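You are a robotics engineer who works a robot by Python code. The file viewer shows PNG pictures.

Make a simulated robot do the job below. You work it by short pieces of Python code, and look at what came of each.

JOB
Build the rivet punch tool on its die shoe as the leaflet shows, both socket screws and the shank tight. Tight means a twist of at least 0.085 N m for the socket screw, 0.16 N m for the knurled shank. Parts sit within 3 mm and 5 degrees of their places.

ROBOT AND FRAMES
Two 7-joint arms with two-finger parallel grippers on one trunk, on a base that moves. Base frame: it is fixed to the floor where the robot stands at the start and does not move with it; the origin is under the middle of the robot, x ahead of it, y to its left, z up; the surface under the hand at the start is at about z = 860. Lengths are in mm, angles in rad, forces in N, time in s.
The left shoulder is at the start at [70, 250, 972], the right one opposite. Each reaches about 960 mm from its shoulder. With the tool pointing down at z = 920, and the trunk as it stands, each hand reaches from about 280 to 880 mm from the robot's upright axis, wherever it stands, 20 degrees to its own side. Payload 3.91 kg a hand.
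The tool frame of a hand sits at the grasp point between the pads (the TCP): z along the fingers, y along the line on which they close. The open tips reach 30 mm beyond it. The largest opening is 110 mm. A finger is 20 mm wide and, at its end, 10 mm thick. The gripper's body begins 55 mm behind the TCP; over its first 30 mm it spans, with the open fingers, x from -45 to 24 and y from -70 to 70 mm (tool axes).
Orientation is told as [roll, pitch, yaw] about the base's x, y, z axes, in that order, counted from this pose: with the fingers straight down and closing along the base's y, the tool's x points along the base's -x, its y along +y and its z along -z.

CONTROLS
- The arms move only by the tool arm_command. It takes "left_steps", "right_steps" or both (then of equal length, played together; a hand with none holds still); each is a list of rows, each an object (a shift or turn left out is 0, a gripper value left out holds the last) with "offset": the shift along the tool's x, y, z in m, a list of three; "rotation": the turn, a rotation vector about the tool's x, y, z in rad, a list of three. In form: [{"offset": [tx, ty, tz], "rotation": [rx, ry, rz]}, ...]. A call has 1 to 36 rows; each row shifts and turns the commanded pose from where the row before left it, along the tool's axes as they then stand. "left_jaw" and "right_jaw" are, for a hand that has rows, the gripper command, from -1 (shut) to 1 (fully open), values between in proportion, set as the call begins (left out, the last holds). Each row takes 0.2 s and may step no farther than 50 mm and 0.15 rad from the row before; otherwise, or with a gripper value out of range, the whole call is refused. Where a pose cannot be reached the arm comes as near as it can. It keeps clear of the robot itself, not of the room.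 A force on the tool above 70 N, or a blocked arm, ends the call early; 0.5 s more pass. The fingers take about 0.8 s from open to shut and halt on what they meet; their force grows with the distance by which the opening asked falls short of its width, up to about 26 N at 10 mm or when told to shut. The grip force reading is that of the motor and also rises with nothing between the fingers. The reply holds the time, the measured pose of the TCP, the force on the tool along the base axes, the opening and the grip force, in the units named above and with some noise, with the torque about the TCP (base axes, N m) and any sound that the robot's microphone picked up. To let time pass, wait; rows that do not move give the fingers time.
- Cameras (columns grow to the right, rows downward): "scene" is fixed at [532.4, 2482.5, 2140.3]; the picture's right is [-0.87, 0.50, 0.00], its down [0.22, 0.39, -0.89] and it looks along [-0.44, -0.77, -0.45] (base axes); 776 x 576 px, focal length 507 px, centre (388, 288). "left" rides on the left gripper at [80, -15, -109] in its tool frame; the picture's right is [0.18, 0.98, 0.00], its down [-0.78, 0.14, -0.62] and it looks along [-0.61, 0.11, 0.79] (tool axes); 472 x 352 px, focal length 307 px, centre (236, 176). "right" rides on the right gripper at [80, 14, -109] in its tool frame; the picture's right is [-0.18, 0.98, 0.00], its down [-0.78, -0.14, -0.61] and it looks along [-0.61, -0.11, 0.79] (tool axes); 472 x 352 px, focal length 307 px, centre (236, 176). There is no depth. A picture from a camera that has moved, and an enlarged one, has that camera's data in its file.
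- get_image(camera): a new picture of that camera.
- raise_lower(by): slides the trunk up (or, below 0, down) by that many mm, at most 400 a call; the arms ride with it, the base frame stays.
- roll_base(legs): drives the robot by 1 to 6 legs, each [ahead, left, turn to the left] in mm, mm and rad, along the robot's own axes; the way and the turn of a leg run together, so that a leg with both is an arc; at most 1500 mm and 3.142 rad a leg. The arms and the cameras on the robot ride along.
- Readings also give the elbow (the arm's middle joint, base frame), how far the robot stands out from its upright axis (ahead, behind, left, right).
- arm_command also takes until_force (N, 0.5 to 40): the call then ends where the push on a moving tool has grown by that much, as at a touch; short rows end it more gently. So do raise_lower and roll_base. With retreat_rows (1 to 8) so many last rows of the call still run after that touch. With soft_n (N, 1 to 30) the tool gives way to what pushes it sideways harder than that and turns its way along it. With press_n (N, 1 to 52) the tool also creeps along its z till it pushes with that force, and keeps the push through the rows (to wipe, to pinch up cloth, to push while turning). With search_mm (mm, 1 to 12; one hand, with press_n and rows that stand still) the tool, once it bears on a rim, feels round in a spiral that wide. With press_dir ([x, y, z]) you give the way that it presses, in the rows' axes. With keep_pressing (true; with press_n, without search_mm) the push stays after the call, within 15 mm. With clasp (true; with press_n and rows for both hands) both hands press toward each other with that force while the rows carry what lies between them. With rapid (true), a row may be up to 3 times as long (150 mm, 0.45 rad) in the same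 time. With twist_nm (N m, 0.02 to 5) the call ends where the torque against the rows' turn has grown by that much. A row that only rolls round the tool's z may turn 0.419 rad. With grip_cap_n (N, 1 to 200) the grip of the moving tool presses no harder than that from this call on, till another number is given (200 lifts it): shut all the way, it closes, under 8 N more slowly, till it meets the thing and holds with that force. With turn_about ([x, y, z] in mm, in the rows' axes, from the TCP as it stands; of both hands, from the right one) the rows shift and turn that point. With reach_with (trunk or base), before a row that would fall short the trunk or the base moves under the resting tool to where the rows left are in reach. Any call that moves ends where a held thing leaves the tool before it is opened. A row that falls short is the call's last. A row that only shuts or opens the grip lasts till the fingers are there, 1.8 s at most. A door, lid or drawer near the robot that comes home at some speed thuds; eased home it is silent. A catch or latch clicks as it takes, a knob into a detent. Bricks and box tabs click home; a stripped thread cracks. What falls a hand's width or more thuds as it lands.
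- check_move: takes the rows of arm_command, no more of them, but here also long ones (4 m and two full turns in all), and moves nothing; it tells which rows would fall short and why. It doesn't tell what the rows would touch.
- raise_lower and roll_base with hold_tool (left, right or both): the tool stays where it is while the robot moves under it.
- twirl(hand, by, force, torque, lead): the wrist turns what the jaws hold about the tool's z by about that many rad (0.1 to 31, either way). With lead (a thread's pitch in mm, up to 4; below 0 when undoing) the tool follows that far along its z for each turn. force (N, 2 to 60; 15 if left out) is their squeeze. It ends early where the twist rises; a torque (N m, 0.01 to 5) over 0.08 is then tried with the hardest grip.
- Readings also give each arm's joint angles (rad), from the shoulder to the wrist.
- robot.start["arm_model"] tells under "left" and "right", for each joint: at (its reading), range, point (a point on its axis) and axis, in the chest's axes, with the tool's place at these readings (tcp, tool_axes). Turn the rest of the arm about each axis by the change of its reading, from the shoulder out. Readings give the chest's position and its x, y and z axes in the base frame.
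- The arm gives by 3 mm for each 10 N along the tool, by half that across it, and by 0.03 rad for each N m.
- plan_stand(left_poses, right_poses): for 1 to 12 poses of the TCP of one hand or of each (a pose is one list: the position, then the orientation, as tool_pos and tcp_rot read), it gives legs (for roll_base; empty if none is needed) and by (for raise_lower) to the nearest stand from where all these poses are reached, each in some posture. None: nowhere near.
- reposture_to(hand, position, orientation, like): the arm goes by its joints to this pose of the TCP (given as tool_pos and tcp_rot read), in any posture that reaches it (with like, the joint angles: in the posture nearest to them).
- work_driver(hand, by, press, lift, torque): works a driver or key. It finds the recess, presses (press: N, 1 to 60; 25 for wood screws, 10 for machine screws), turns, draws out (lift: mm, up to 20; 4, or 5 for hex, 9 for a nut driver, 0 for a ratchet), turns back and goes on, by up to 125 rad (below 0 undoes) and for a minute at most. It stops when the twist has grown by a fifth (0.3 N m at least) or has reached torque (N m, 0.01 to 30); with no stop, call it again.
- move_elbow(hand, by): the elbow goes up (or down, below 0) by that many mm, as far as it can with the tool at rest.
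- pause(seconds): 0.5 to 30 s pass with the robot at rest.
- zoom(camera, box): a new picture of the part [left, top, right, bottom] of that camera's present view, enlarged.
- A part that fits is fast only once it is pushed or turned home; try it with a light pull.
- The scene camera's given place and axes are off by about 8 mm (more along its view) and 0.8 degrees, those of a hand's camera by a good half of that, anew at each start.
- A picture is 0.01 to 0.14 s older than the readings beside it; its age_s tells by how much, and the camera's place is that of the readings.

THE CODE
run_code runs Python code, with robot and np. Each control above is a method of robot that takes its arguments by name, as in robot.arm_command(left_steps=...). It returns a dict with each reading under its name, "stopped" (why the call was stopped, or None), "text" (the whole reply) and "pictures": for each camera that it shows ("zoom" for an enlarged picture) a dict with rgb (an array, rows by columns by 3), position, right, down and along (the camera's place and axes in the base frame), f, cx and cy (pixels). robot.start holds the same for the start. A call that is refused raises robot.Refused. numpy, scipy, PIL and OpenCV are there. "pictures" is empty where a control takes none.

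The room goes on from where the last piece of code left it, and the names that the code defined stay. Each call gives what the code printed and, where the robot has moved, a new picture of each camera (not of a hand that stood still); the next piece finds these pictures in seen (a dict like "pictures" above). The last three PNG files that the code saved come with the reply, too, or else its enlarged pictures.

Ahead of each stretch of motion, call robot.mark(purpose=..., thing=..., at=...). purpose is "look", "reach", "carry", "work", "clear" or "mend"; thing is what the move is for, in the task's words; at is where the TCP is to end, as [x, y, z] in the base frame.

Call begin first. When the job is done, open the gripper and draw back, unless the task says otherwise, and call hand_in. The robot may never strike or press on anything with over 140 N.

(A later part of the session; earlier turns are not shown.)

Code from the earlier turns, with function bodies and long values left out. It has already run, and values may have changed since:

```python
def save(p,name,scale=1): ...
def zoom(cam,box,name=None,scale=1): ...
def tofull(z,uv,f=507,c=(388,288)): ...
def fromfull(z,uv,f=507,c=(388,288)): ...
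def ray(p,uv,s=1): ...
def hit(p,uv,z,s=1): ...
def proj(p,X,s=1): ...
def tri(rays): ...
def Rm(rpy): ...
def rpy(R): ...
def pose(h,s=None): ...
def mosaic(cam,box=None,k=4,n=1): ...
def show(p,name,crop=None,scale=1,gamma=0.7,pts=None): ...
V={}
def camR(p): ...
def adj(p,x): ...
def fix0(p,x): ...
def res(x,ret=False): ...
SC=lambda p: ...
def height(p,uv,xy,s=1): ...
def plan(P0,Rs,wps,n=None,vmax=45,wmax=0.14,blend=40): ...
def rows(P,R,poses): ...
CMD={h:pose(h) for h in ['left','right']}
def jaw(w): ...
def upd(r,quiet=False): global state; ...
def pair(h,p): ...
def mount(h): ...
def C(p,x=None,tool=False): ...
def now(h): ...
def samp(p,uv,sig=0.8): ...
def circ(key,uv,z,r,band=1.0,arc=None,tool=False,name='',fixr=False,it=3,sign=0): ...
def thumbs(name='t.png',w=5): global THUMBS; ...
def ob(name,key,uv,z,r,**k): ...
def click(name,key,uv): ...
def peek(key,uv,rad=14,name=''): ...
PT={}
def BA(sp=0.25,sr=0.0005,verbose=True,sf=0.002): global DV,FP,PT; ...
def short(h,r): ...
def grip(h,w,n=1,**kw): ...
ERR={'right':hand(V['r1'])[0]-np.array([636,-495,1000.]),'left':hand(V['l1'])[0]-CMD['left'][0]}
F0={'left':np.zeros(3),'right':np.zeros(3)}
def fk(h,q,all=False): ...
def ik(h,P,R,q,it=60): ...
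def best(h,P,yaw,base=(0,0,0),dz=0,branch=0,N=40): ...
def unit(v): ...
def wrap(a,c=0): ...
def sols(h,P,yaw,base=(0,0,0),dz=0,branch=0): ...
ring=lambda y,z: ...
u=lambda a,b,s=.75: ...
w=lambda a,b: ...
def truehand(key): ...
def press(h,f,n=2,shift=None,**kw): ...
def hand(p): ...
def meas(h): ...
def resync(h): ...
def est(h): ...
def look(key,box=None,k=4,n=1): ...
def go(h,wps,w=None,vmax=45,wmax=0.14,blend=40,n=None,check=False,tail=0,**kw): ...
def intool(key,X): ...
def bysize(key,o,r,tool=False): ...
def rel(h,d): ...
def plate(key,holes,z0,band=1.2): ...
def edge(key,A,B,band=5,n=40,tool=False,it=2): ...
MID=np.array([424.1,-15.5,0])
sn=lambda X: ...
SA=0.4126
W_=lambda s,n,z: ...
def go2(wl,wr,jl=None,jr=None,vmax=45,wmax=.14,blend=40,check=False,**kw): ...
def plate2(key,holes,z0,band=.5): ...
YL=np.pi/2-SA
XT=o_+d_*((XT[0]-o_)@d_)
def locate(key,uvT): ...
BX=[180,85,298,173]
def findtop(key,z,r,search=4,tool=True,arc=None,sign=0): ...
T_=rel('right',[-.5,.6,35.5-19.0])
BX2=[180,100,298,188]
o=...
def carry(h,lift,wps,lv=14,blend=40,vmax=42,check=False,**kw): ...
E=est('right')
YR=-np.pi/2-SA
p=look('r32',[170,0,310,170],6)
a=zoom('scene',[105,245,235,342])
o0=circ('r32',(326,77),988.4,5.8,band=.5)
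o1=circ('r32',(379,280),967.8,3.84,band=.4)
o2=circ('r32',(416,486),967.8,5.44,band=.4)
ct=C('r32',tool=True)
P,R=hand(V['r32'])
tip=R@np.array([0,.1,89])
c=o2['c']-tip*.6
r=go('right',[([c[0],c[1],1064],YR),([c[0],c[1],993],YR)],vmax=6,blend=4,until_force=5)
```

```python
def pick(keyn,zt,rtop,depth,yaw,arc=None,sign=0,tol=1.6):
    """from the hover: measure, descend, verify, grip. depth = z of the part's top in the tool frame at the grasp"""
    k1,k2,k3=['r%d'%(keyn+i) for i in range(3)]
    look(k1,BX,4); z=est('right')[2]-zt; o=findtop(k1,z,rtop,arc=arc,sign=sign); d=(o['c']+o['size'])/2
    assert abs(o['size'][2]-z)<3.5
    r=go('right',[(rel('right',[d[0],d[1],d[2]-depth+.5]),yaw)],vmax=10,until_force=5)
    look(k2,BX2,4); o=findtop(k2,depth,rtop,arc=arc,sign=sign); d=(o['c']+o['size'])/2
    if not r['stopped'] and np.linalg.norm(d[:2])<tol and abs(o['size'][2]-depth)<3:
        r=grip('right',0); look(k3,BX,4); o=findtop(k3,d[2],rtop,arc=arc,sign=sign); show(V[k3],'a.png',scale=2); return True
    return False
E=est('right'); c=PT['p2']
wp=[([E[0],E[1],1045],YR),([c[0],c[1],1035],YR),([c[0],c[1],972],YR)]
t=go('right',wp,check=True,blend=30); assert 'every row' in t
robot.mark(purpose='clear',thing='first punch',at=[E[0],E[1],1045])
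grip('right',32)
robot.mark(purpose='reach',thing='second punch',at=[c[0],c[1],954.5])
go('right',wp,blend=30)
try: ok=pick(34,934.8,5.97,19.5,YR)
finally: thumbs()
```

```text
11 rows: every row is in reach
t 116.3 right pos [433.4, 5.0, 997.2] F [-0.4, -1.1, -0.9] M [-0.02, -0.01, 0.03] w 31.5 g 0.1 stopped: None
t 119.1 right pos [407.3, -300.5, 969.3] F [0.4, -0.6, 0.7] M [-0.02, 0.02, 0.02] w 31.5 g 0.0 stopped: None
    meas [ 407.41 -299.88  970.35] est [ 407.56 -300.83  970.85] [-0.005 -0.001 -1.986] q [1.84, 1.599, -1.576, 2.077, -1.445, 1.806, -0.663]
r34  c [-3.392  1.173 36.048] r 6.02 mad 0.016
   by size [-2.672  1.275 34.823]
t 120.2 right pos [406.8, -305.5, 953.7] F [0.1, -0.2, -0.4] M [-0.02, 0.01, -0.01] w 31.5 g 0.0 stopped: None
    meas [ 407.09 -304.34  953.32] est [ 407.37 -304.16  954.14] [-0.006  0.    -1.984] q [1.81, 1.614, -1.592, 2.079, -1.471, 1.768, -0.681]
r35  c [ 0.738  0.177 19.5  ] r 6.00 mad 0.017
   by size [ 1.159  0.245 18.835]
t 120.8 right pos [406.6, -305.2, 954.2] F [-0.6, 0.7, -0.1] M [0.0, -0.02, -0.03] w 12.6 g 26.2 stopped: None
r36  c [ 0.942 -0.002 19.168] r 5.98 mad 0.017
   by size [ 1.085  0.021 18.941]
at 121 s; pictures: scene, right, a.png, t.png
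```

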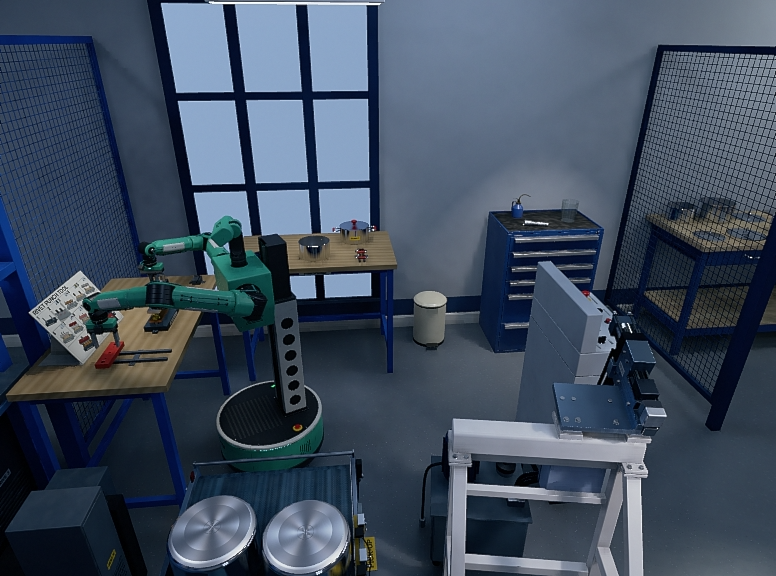

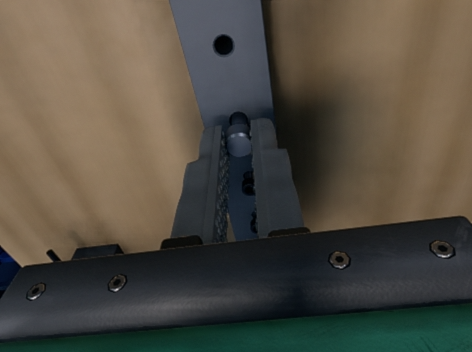

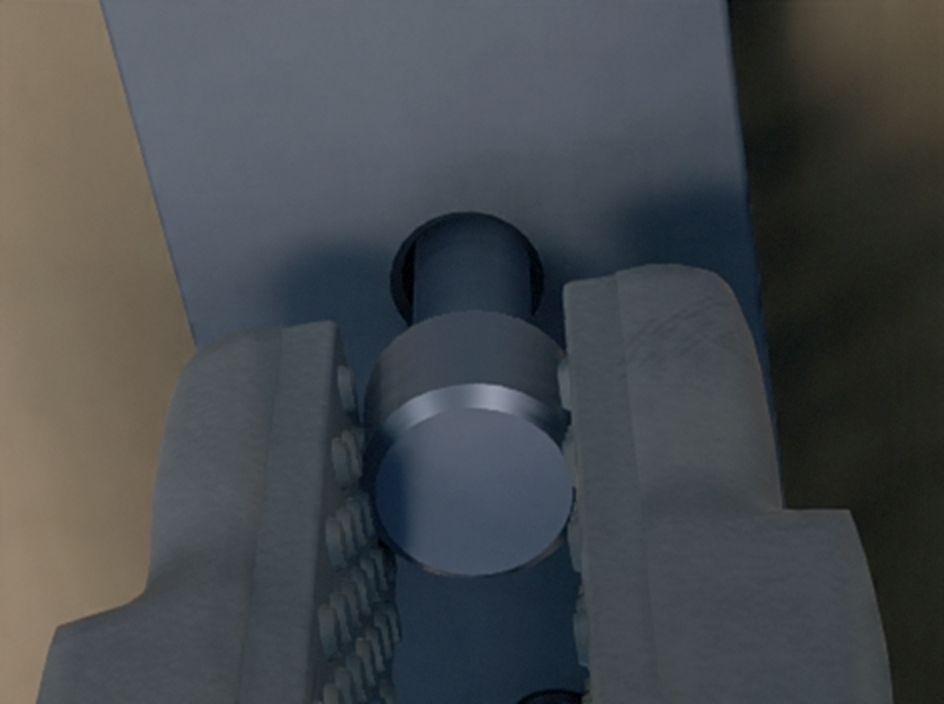

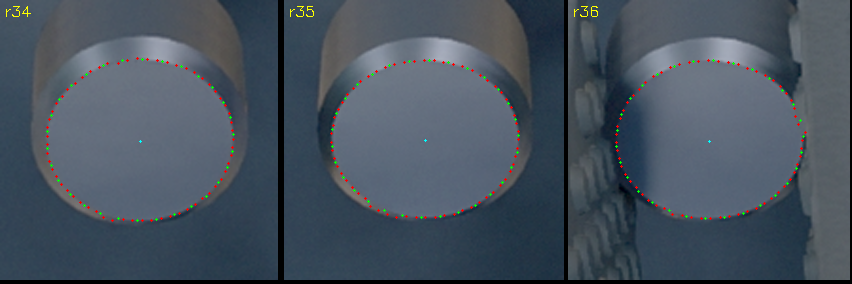

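```python
E=est('right')
robot.mark(purpose='carry',thing='second punch',at=W_(-23,0,997).tolist())
carry('right',54,[([E[0],E[1],1098],YR),(W_(-42,10,1098),YR),(W_(-23.3,0,1075),YR)],blend=60)
p=look('r37',[170,0,310,170],6); show(p,'a.png',pts=[proj(C('r37'),np.array([W_(s_,0,968) for s_ in (-22.3,)]))]);
```

```text
t 124.7 right pos [412.2, -36.6, 1076.3] F [-0.8, -0.1, 0.6] M [-0.05, -0.02, -0.02] w 12.6 g 25.7 stopped: None
    meas [ 413.16  -37.27 1075.73] est [ 413.64  -37.14 1075.51] [-0.007  0.    -1.985] q [2.396, 0.956, -1.93, 2.183, -1.005, 1.592, -0.009]
at 125 s; pictures: scene, right, a.png
```

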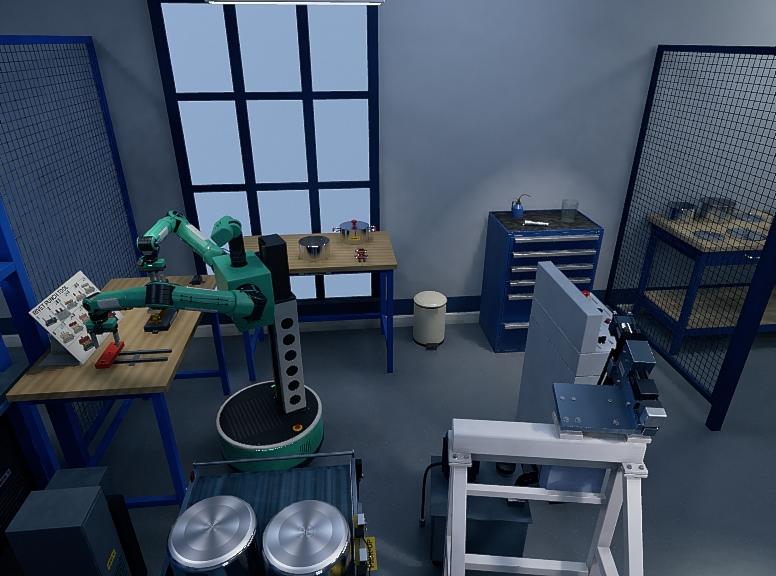

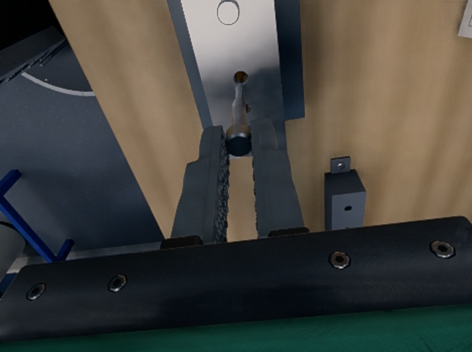

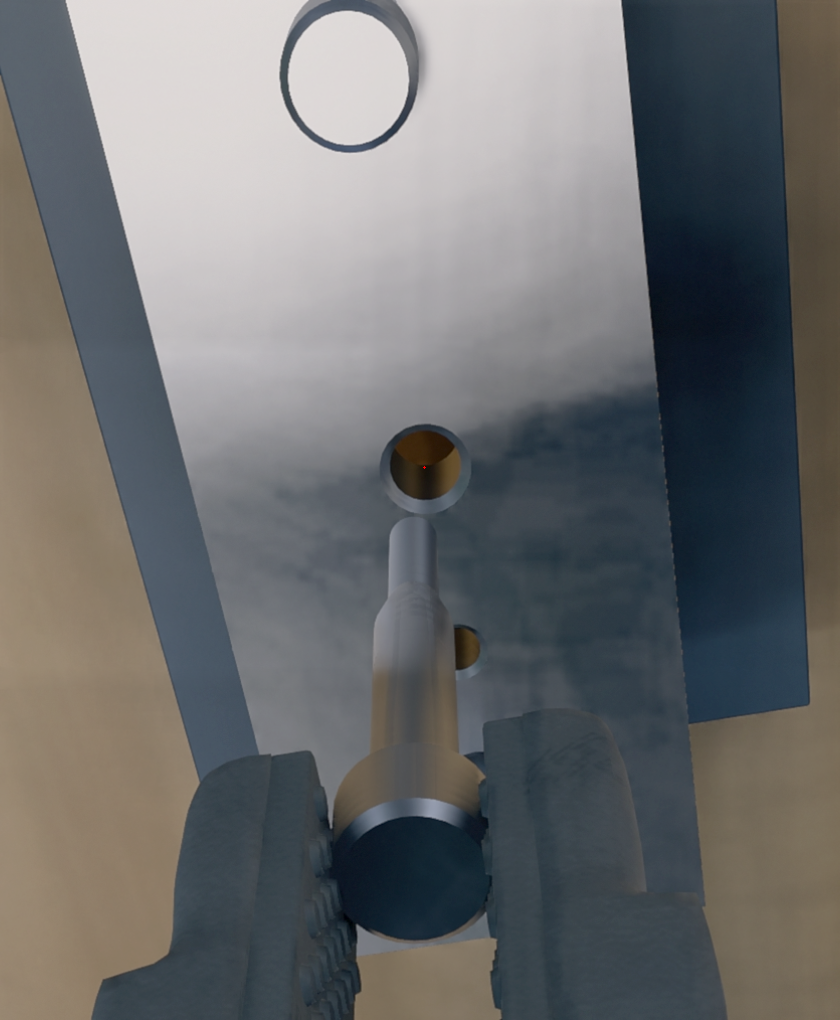

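```python
o0=circ('r37',(348,78),977.8,5.97,band=.5); o2=circ('r37',(425,469),967.8,5.44,band=.4)
print([sn(o['c']).round(2) for o in (o0,o2)])
print('tip',hit(C('r37',tool=True),(413,516),87.2)-[2.55,.46,0],'hole in tool',intool('r37',o2['c']))
P,R=hand(V['r37']); c=o2['c']-R@np.array([1.3,.15,50]); print(sn(c))
r=go('right',[([c[0],c[1],1063],YR),([c[0],c[1],992],YR)],vmax=6,blend=4,until_force=5)
print('F s,n',sn(np.array(r['right_force'])+MID),'meas',sn(meas('right')[0]))
show(look('r38',[180,75,298,163],4),'a.png',scale=2); THUMBS=[]
show(look('l10'),'b.png',scale=.75);
```

```text
r37  c [432.48    4.204 977.8  ] r 6.02 mad 0.008
r37  c [415.098 -36.246 967.8  ] r 5.41 mad 0.009
[array([ 21.41,  -0.22, 977.8 ]), array([-22.61,   0.07, 967.8 ])]
tip [ 1.592  0.168 87.2  ] hole in tool [  1.374   1.715 107.703]
[ -23.931    0.264 1017.799]
t 129.0 right pos [415.4, -38.5, 998.4] F [-2.4, -0.3, 0.9] M [-0.04, 0.05, 0.03] w 12.6 g 26.4 stopped: stopped in row 16 (right hand): the force on the tool changed by as much as was asked; the commanded pose now lies on the row's line, as far along as the tool got
    ["stopped in row 16 (right hand): the force on the tool changed by as much as was asked; the commanded pose now lies on the row's line, as far along as the tool got"]
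    meas [415.48 -38.31 997.66] est [414.75 -37.53 997.67] [-0.008 -0.    -1.986] q [2.276, 0.977, -2.007, 2.271, -1.169, 1.463, 0.03]
F s,n [-1.237 -2.078  0.9  ] meas [-24.351   1.254 997.664]
at 129 s; pictures: scene, right, a.png, b.png
```

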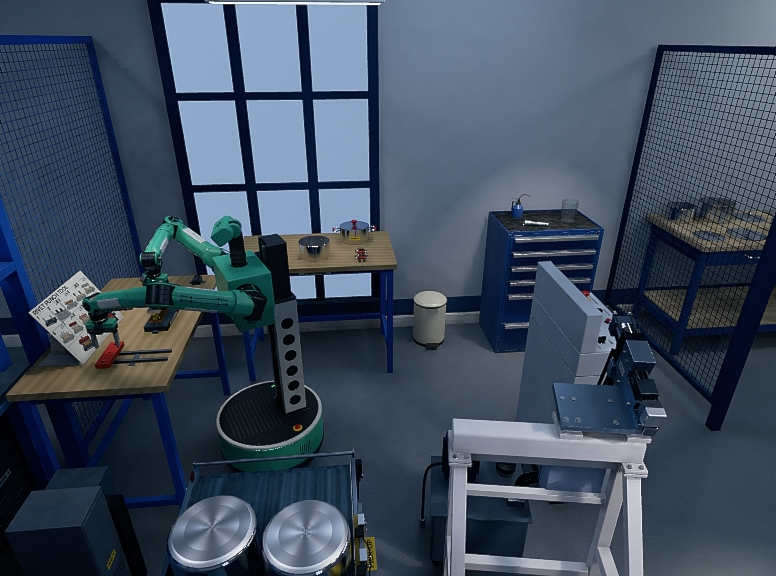

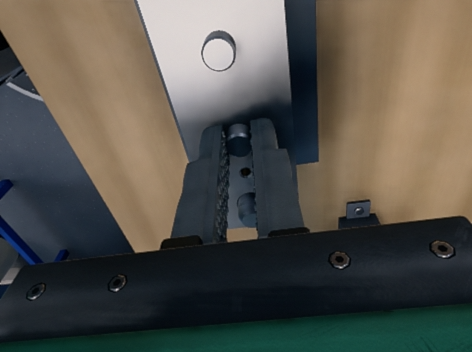

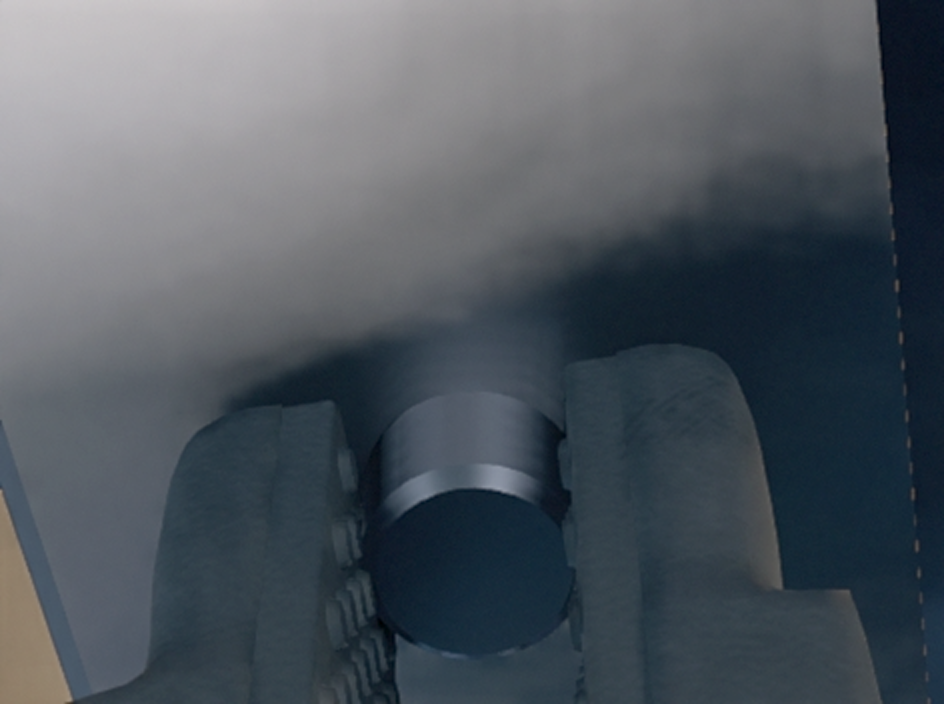

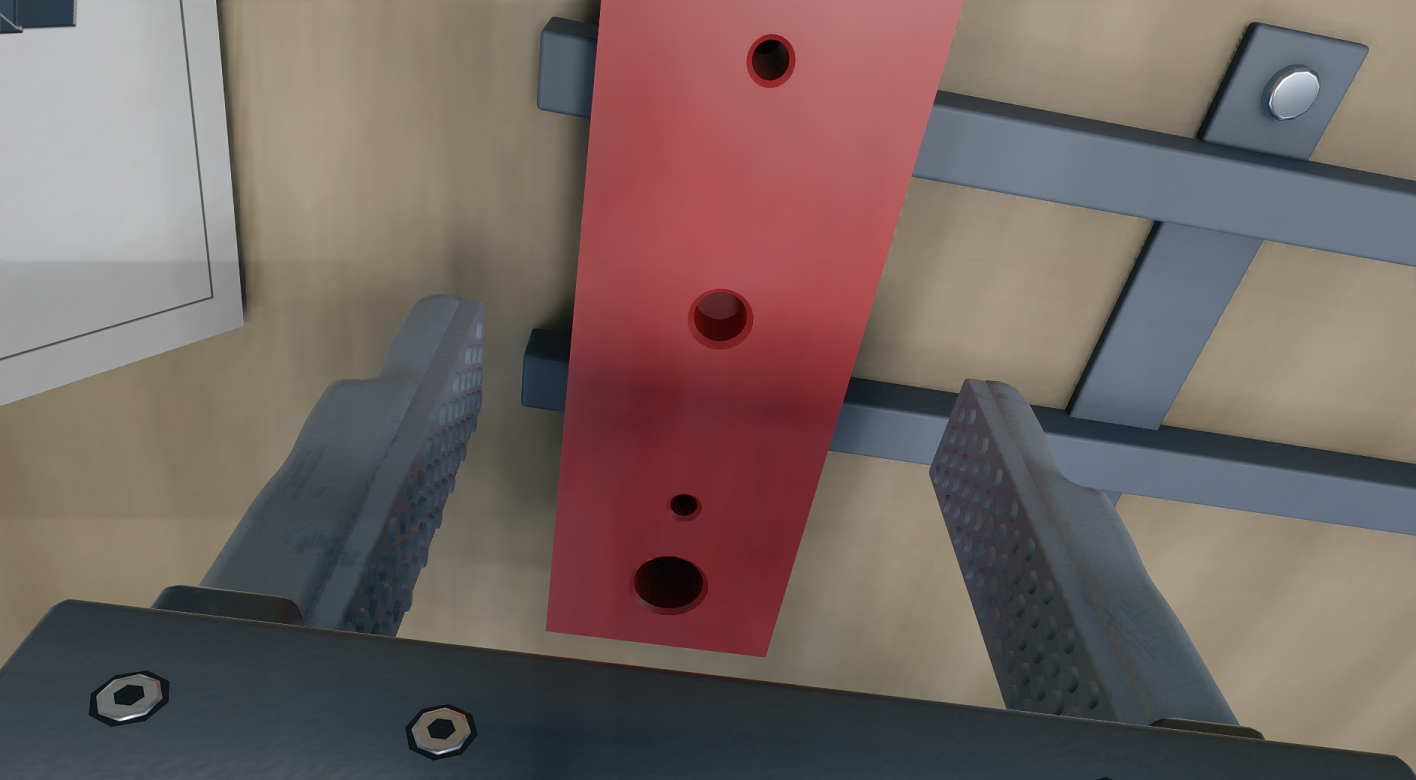

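```python
os_=[ob(k,'l10',u(*uv),897.5,r_,band=.5) for k,uv,r_ in [('rsR',(771,61),4.0),('rC',(720,319),6.4),('rsL',(684,507),4.0),('rL',(669,585),9.5)]]
print([sn(o['c']).round(2) for o in os_])
sc_=116/np.linalg.norm(os_[0]['c']-os_[3]['c']); cam=C('l10')['position']; Q=[cam+(o['c']-cam)*sc_ for o in os_]; g=Q[1]
print(g,sc_,np.arctan2(*(Q[3]-Q[0])[1::-1]),intool('l10',g)); THUMBS=[]
assert np.linalg.norm(intool('l10',g)[:2])<4
E=est('right'); c=PT['s1']
wr=[([E[0],E[1],1045],YR),([c[0],c[1],1030],YR),([c[0],c[1],960],YR)]
EL=est('left'); gl=EL+.7*(g-EL); wl=[([gl[0],gl[1],932],YL)]
t=go2(wl,wr,check=True,blend=30); assert 'every row' in t
robot.mark(purpose='clear',thing='second punch',at=[c[0],c[1],960])
grip('right',28)
robot.mark(purpose='reach',thing='red top plate',at=[g[0],g[1],907])
go2(wl,wr,blend=30)
look('l11',[170,10,320,235],3); o=findtop('l11',est('left')[2]-g[2],6.4,search=4); show(V['l11'],'a.png'); thumbs()
```

```text
l10 rsR c [652.398 193.901 897.5  ] r 3.99 mad 0.008
l10 rC c [670.911 236.183 897.5  ] r 6.36 mad 0.012
l10 rsL c [689.416 278.624 897.5  ] r 3.88 mad 0.058
l10 rL c [699.094 300.567 897.5  ] r 9.53 mad 0.047
[array([283.37, 125.17, 897.5 ]), array([329.53, 125.18, 897.5 ]), array([375.83, 125.11, 897.5 ]), array([399.81, 125.18, 897.5 ])]
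[670.848 235.893 898.122] 0.9962270270899568 1.1581495931151675 [-0.444  0.391 56.351]
11 rows: every row is in reach
t 130.0 right pos [415.5, -36.6, 997.0] F [0.4, -0.6, -0.3] M [0.0, 0.02, 0.03] w 27.5 g 0.1 stopped: None
t 132.7 left pos [671.7, 235.0, 933.3] F [0.6, -0.1, -0.3] M [0.04, 0.01, 0.0] w 77.8 g 0.0 stopped: None
    meas [671.86 234.67 933.34] est [671.14 235.45 932.33] [-0.    -0.001  1.157] q [1.997, 0.188, -2.138, 1.307, -1.016, 1.258, -1.075]
t 132.7 right pos [392.4, -341.2, 959.3] F [0.4, -1.3, 0.3] M [0.0, 0.02, -0.03] w 27.5 g 0.1 stopped: None
    meas [ 391.89 -341.6   959.3 ] est [ 391.93 -340.96  959.51] [-0.002 -0.001 -1.986] q [2.375, 1.703, -2.08, 2.042, -1.527, 1.873, -0.784]
l11  c [-0.17   0.493 34.213] r 6.29 mad 0.010
   by size [-1.57  0.78 36.81]
at 133 s; pictures: scene, right, left, a.png, t.png
```

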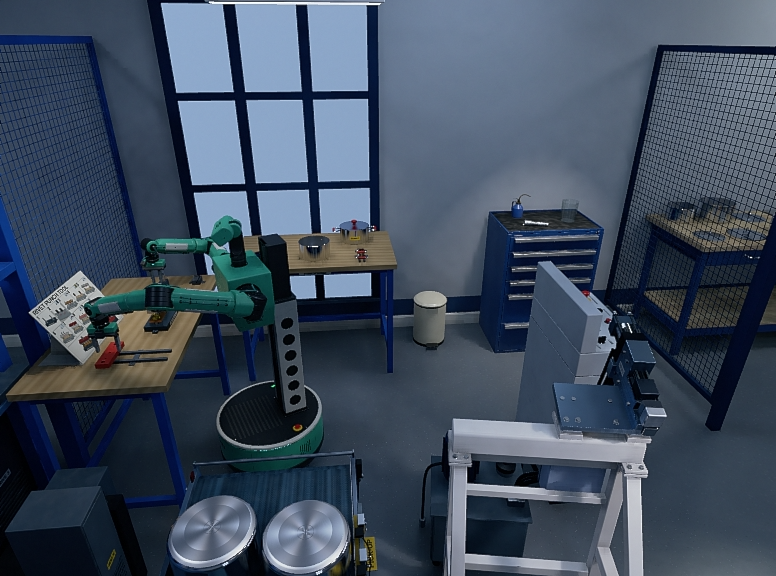

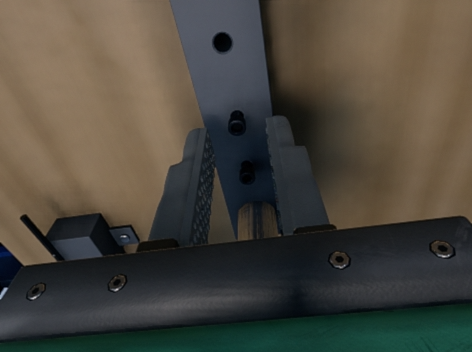

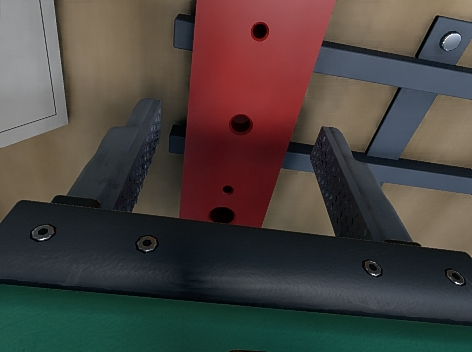

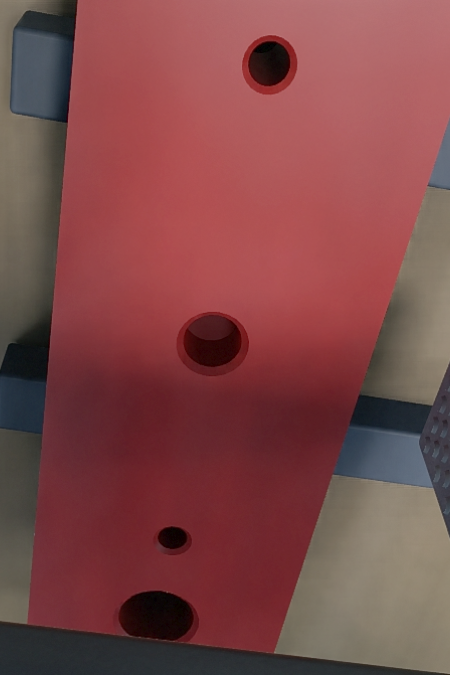

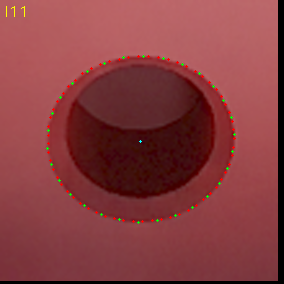

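```python
r=go('left',[(rel('left',[-.6,.5,26.6]),YL)],vmax=12,until_force=5)
look('l12',[170,20,320,235],3); o=findtop('l12',9,6.335,search=4)
assert not r['stopped'] and np.linalg.norm(o['size'][:2])<2.5
r=grip('left',0)
look('l13',[170,20,320,235],3); o=findtop('l13',o['size'][2],6.335,search=3); d=o['size']
c_,a_=plate('l13',[(46+d[0],3.97),(d[0],6.335)],d[2],band=.6); print('centre',c_+[d[0],0,0]); show(V['l13'],'a.png'); thumbs()
```

```text
t 134.2 left pos [670.6, 236.8, 905.2] F [0.6, -0.2, -0.5] M [0.01, 0.02, 0.05] w 77.8 g 0.1 stopped: None
    meas [671.85 236.71 905.63] est [671.15 236.33 905.71] [-0.    -0.001  1.157] q [1.962, 0.187, -2.152, 1.314, -1.042, 1.222, -1.065]
l12  c [0.013 0.19  9.   ] r 6.36 mad 0.012
   by size [0.28  0.136 8.591]
t 135.5 left pos [670.4, 236.4, 905.2] F [0.4, 0.5, 0.3] M [-0.16, 0.0, 0.01] w 56.1 g 25.7 stopped: None
l13  c [-0.279  0.197  8.591] r 6.36 mad 0.014
   by size [0.022 0.137 8.134]
l13  c [46.01   0.142  8.134] r 3.98 mad 0.011
l13  c [0.02  0.138 8.134] r 6.33 mad 0.012
plate centre in tool [-0.019  0.142  8.16 ] angle 7.701636172682721e-05 radii [np.float64(3.98), np.float64(6.33)]
centre [0.003 0.142 8.16 ]
at 136 s; pictures: scene, left, a.png, t.png
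```

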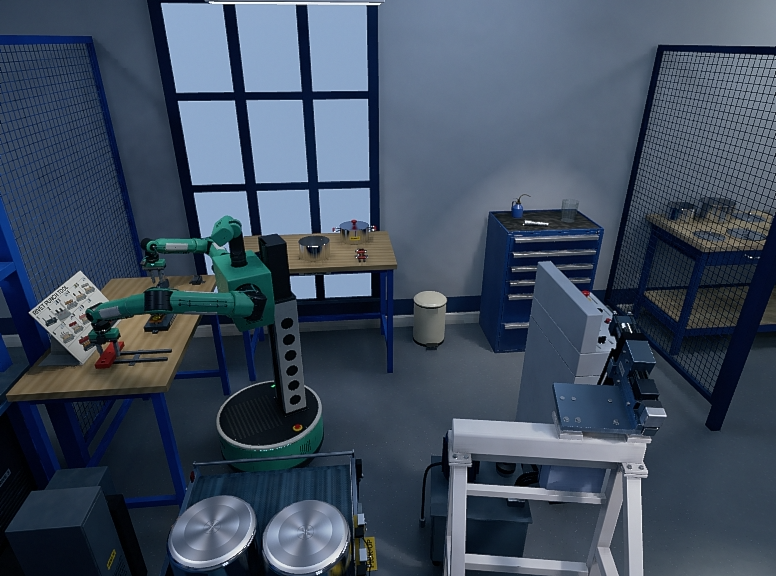

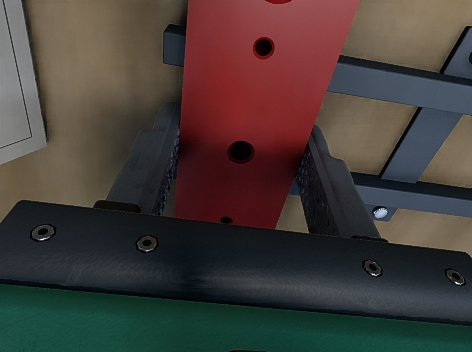

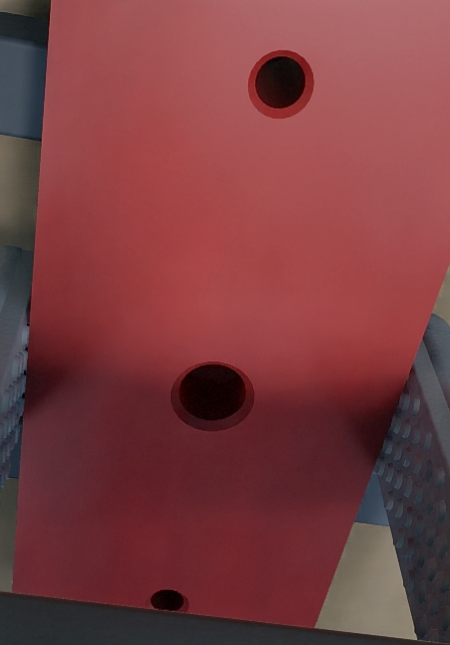

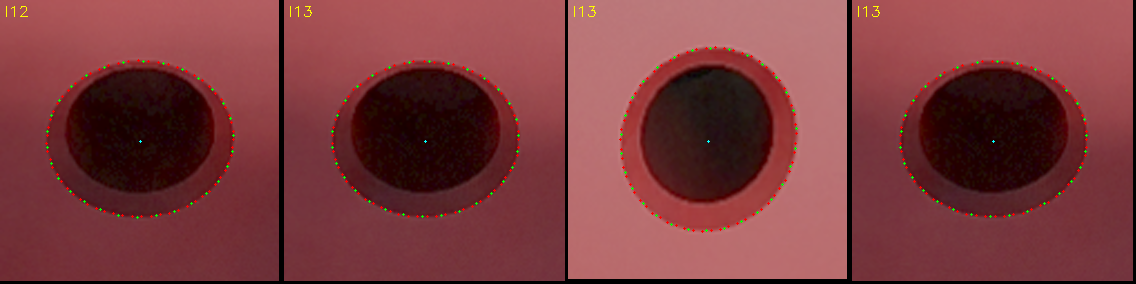

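```python
E=est('left')
robot.mark(purpose='carry',thing='red top plate',at=W_(-.3,0,998).tolist())
r=carry('left',12,[([E[0]-3,E[1],1035],YL),(W_(45,8,1050),YL),(W_(-1,.5,1031),YL)],lv=10,blend=60,vmax=34)
F0['left']=np.array([0,0,r['left_force'][2]])
p=look('l14'); show(p,'a.png',scale=.75); peek('l14',proj(C('l14'),XT))
plate('l14',[(46,3.97),(0,6.335)],8.2,band=.6); locate('l14',None); thumbs()
a=zoom('scene',[105,255,235,352]); show(a,'b.png',crop=[180,100,500,500],scale=2.5);
```

```text
t 139.8 left pos [424.4, -15.1, 1030.9] F [0.1, 0.8, -5.4] M [0.01, 0.01, 0.0] w 56.1 g 25.3 stopped: None
    meas [ 424.54  -15.28 1030.74] est [ 424.43  -15.68 1030.82] [ 0.003 -0.002  1.157] q [2.29, -0.23, -1.883, 1.47, -0.78, 1.258, -0.534]
l14  c [45.994  0.168  8.2  ] r 3.99 mad 0.001
l14  c [-0.035  0.153  8.2  ] r 6.33 mad 0.013
plate centre in tool [0.012 0.143 8.129] angle 0.00032661710693320873 radii [np.float64(3.98), np.float64(6.33)]
reading [  -0.038    0.372 1030.817] edge says n err -1.113407656459863 slope 0.000341833944076332 0.023
at 140 s; pictures: scene, left, a.png, t.png, b.png
```

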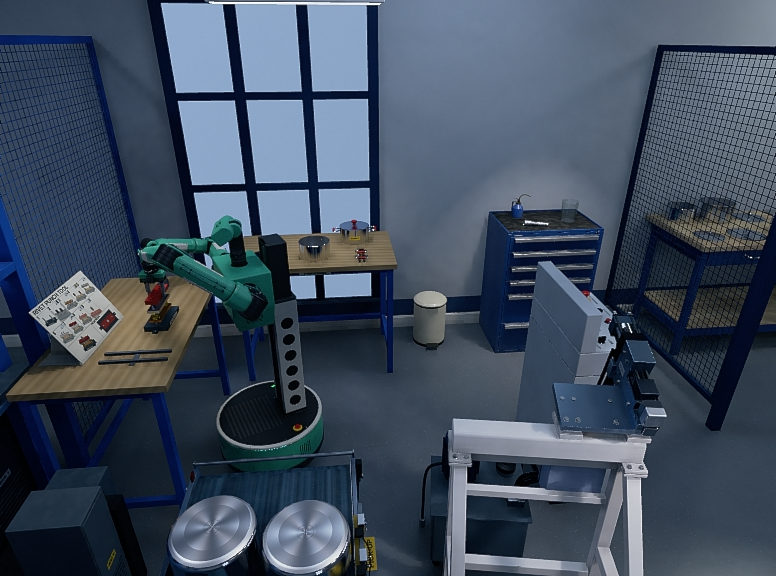

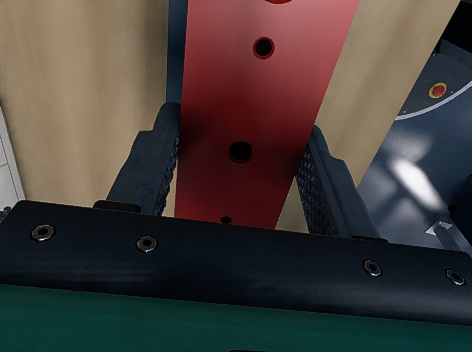

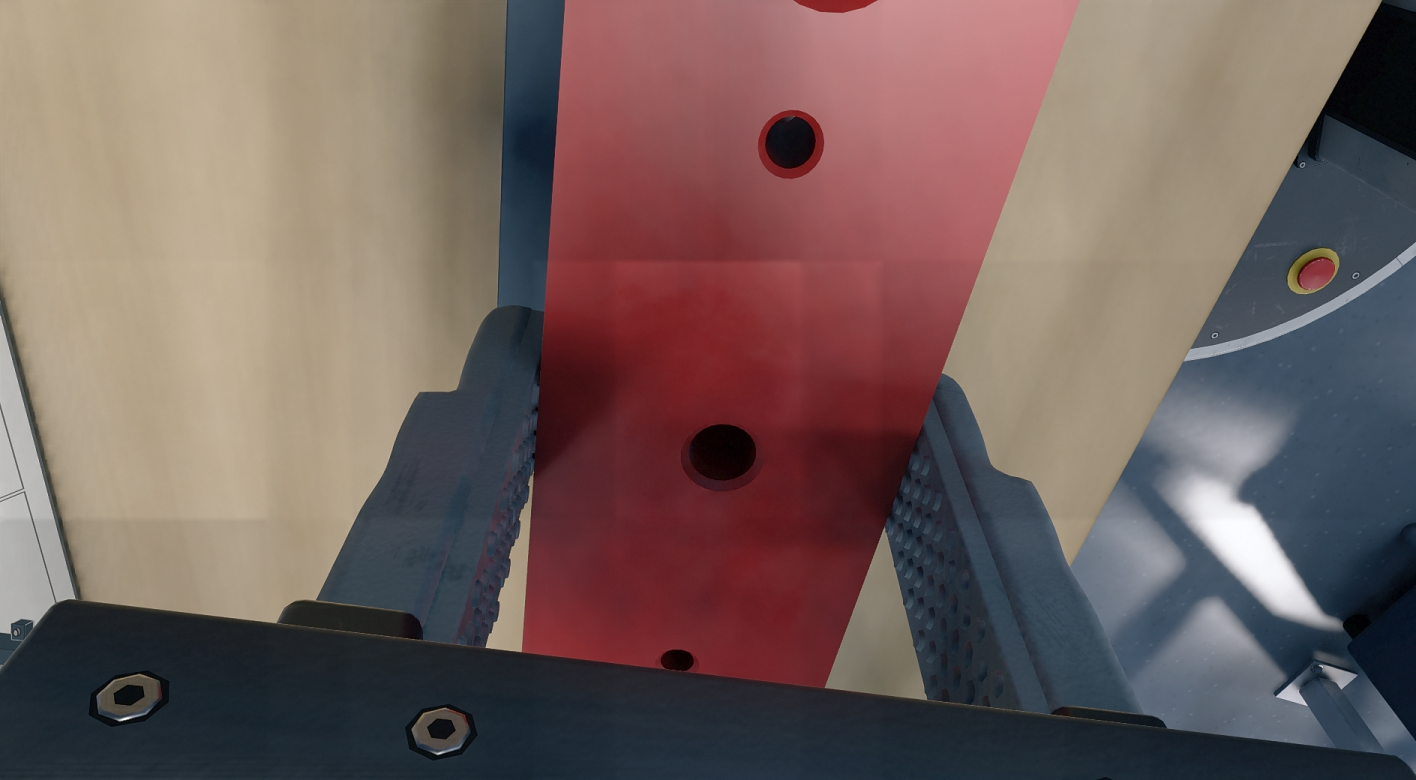

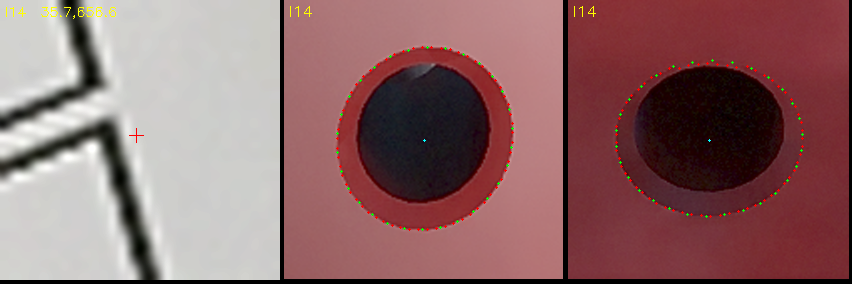

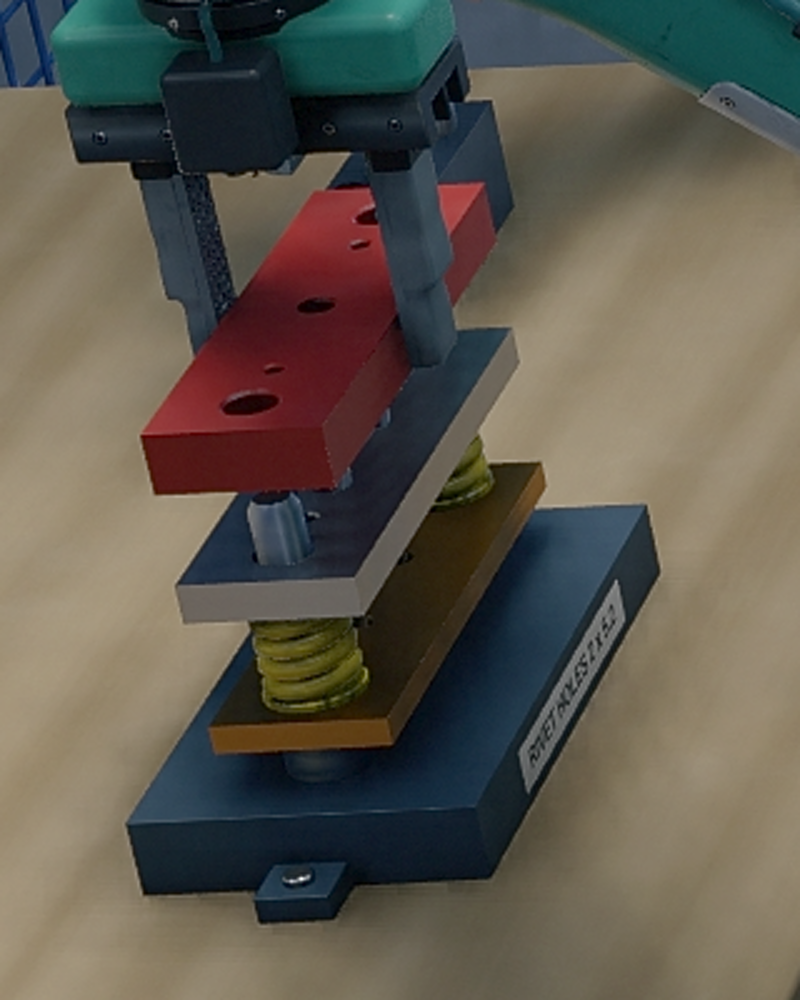

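```python
uvT=np.round(proj(C('l14'),XT))-14+[10.1,10.5]; locate('l14',uvT); locate('l9',(32.1,646.7))
e=sn(XT)-sn(hit(C('l14'),uvT,XT[2])); H=sn(est('left')); s_true=H[0]+np.clip(e[0]-.5*(e[1]+1.1),-1,2); print(s_true)
ERR['left']=W_(s_true,H[1]-.7,H[2])-CMD['left'][0]
r=go('left',[(W_(-.1,0,1023),YL+.001),(W_(-.1,0,992),YL+.001)],vmax=5,blend=3,until_force=9)
print('F s,n',sn(np.array(r['left_force'])+MID),'meas',sn(meas('left')[0]))
a=zoom('scene',[105,255,235,352]); show(a,'b.png',crop=[180,100,500,500],scale=2.5);
```

```text
reading [  -0.038    0.372 1030.817] edge says n err -1.113407656459863 slope 0.000341833944076332 0.023
mark says err [ 0.921 -0.64   0.   ]
reading [   3.305    0.505 1029.652] edge says n err -1.2232406413997268 slope 4.615712429818164e-05 0.015
mark says err [ 1.214 -0.361  0.   ]
0.6526191579956032
t 142.4 left pos [424.3, -16.0, 997.1] F [2.5, 3.6, -3.4] M [0.04, -0.08, -0.02] w 56.1 g 26.0 stopped: stopped in row 10 (left hand): the force on the tool changed by as much as was asked; the commanded pose now lies on the row's line, as far along as the tool got
    ["stopped in row 10 (left hand): the force on the tool changed by as much as was asked; the commanded pose now lies on the row's line, as far along as the tool got"]
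    meas [424.65 -16.71 997.61] est [424.06 -15.59 997.6 ] [ 0.001 -0.003  1.157] q [2.253, -0.248, -1.913, 1.494, -0.819, 1.206, -0.51]
F s,n [ 4.3    0.847 -3.4  ] meas [ -0.893   0.99  997.607]
at 142 s; pictures: scene, left, b.png
```

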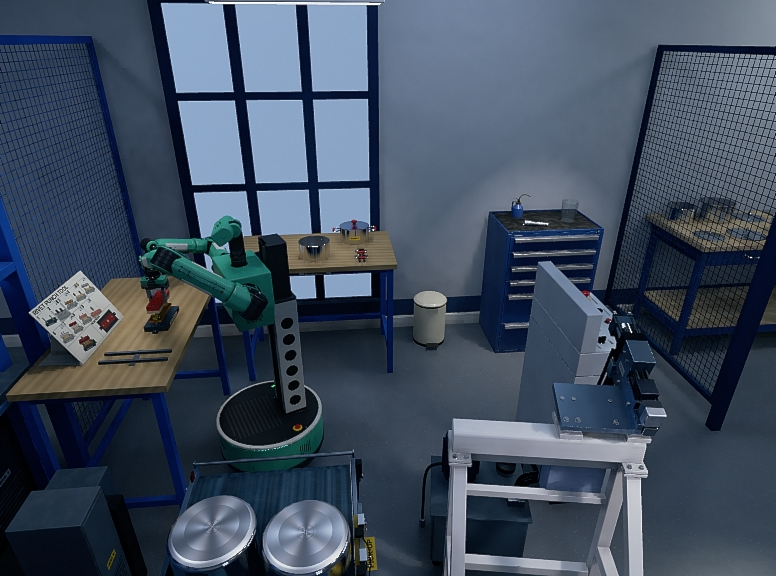

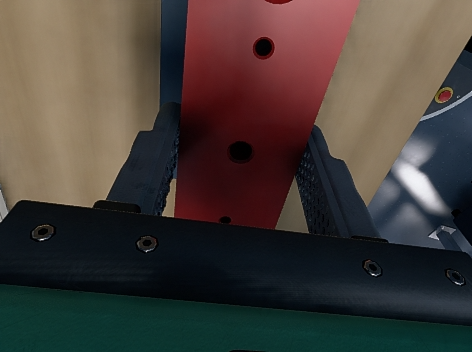

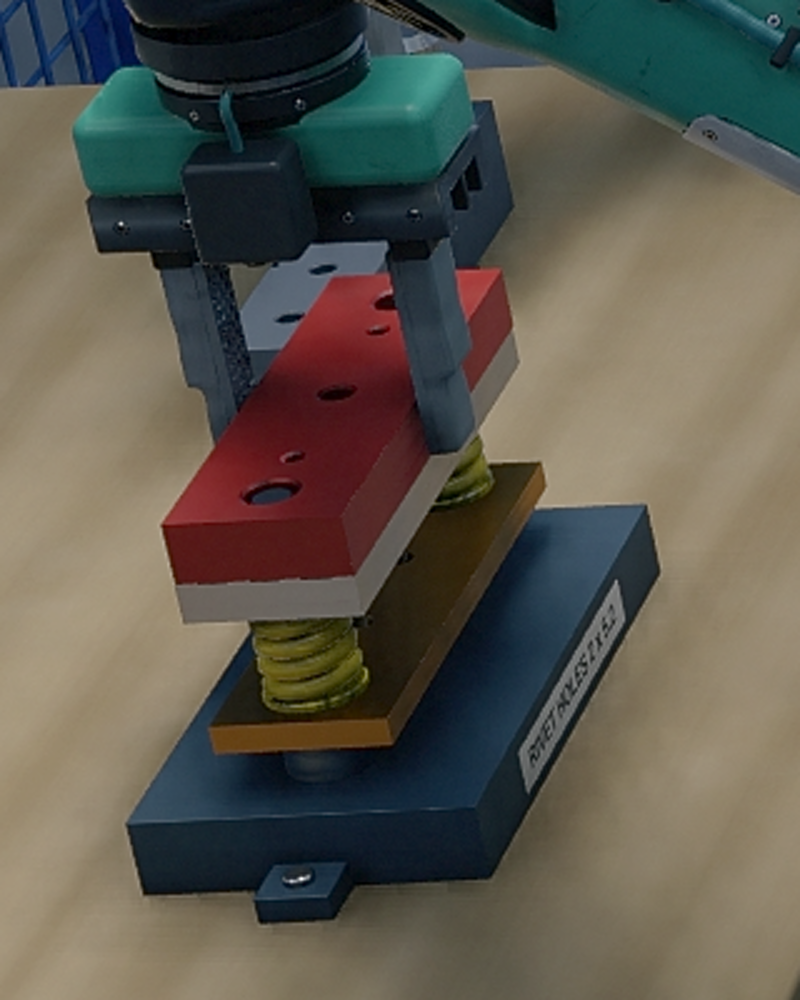

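```python
F0['left']=np.zeros(3); E=est('left')
wp=[([E[0],E[1],1065],YL),([540,330,1190],YL)]
t=go('left',wp,check=True,blend=35); assert 'every row' in t
robot.mark(purpose='clear',thing='red top plate',at=[540,330,1190])
grip('left',78); go('left',wp,blend=35)
p=look('r39',[200,95,278,153],6,2); show(p,'a.png',scale=2,gamma=.5)
a=zoom('scene',[105,255,235,352]); show(a,'b.png',crop=[180,100,500,500],scale=2.5);
```

```text
12 rows: every row is in reach
t 143.3 left pos [423.9, -17.4, 997.4] F [0.0, 0.6, -0.3] M [-0.04, 0.0, 0.02] w 78.1 g 0.0 stopped: None
t 146.3 left pos [538.0, 327.5, 1189.4] F [-0.1, 0.0, 0.3] M [0.02, -0.02, -0.02] w 78.1 g 0.0 stopped: None
    meas [ 538.4   327.59 1189.84] est [ 538.88  328.32 1189.89] [0.001 0.001 1.158] q [2.407, 0.503, -1.936, 1.581, -0.859, 1.656, -1.011]
at 146 s; pictures: scene, left, a.png, b.png
```

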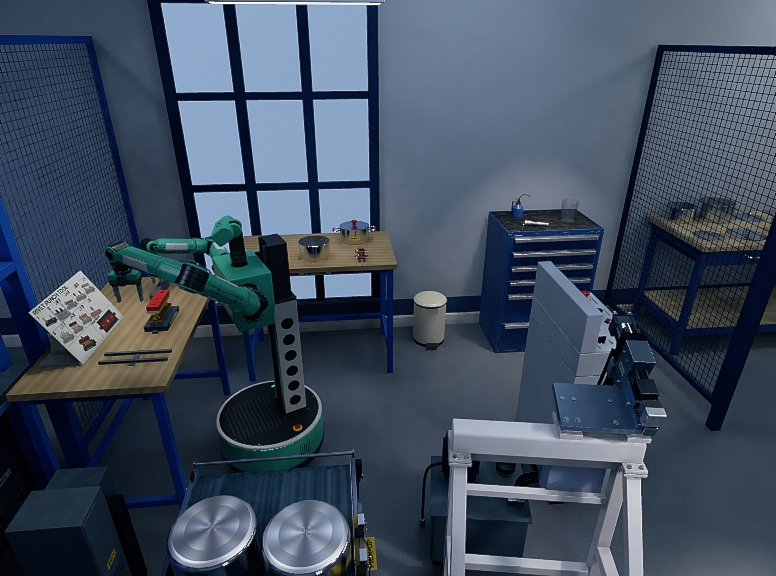

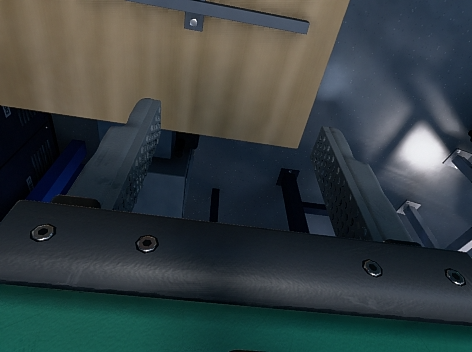

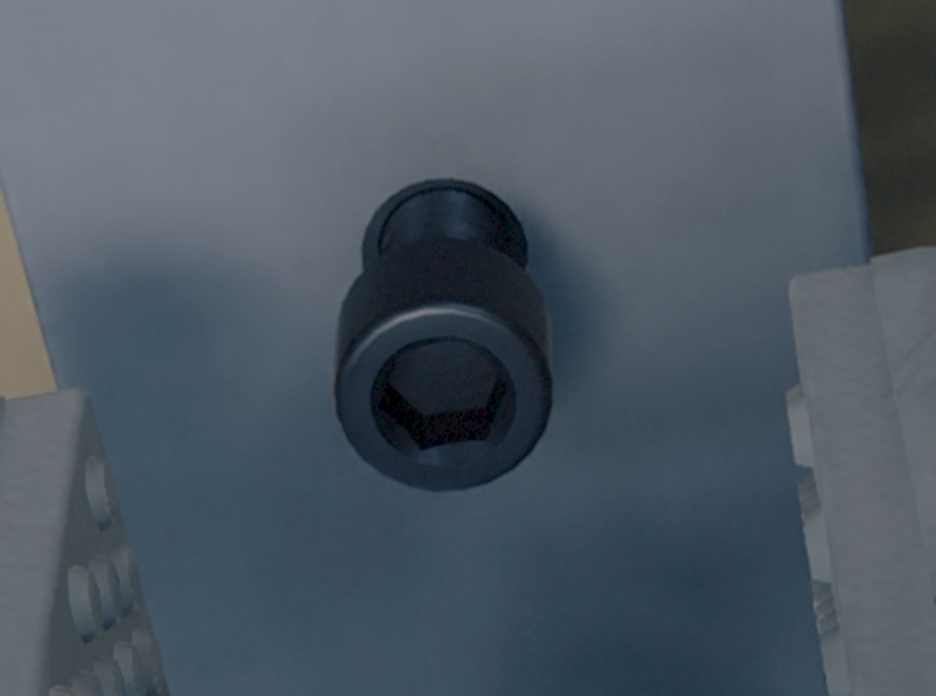

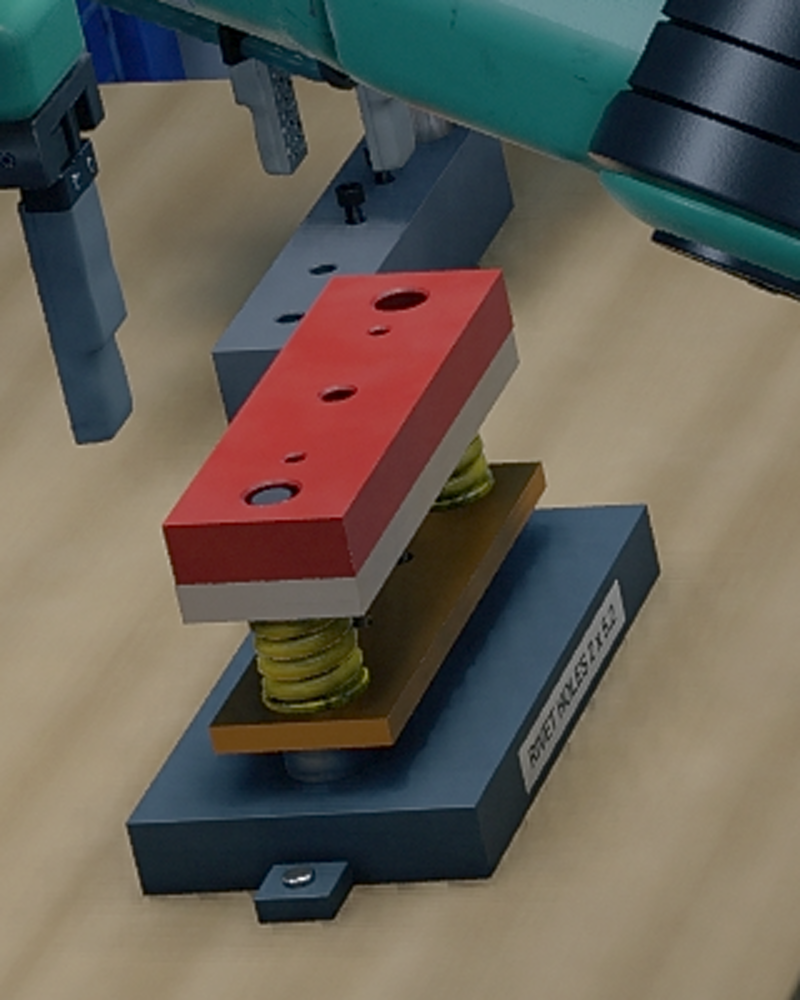

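```python
look('r39b',[180,20,298,108],4)
h1=circ('r39b',((222.5-180)*4,(42-20)*4),907.6,5.3,band=.6); h2=circ('r39',(222.5,126),907.6,3.9,band=.3,arc=(80,280))
print('hole spacing',np.linalg.norm(h1['c']-h2['c']))
sc_=40/np.linalg.norm(h1['c']-h2['c']); cam=C('r39')['position']; hc=cam+(h2['c']-cam)*sc_; print('hole',hc,intool('r39',hc))
o=circ('r39',(222,199),921.3,4.75,band=.3,arc=(-85,85)); o2=circ('r39',(222,201),922,3.1,band=.3); o3=circ('r39',(222,167),916,4.75,band=.5,arc=(105,140,220,255),fixr=True)
for q in (o,o2,o3): print(height(C('r39'),q['uv'],hc))
thumbs()
```

```text
r39b  c [ 407.368 -302.662  907.6  ] r 4.80 mad 0.084
r39  c [ 391.07  -339.893  907.6  ] r 3.95 mad 0.006
hole spacing 40.64135522754162
hole [ 391.788 -338.829  910.103] [ 1.931 -0.918 49.409]
r39  c [ 391.096 -339.841  921.3  ] r 4.84 mad 0.008
r39  c [ 391.162 -339.71   922.   ] r 3.26 mad 0.014
r39  c [ 391.343 -339.466  916.   ] r 4.75 mad 0.021
[ 391.782 -338.824  923.487]
[ 391.767 -338.814  923.92 ]
[ 391.778 -338.822  917.445]
at 146 s; pictures: t.png
```

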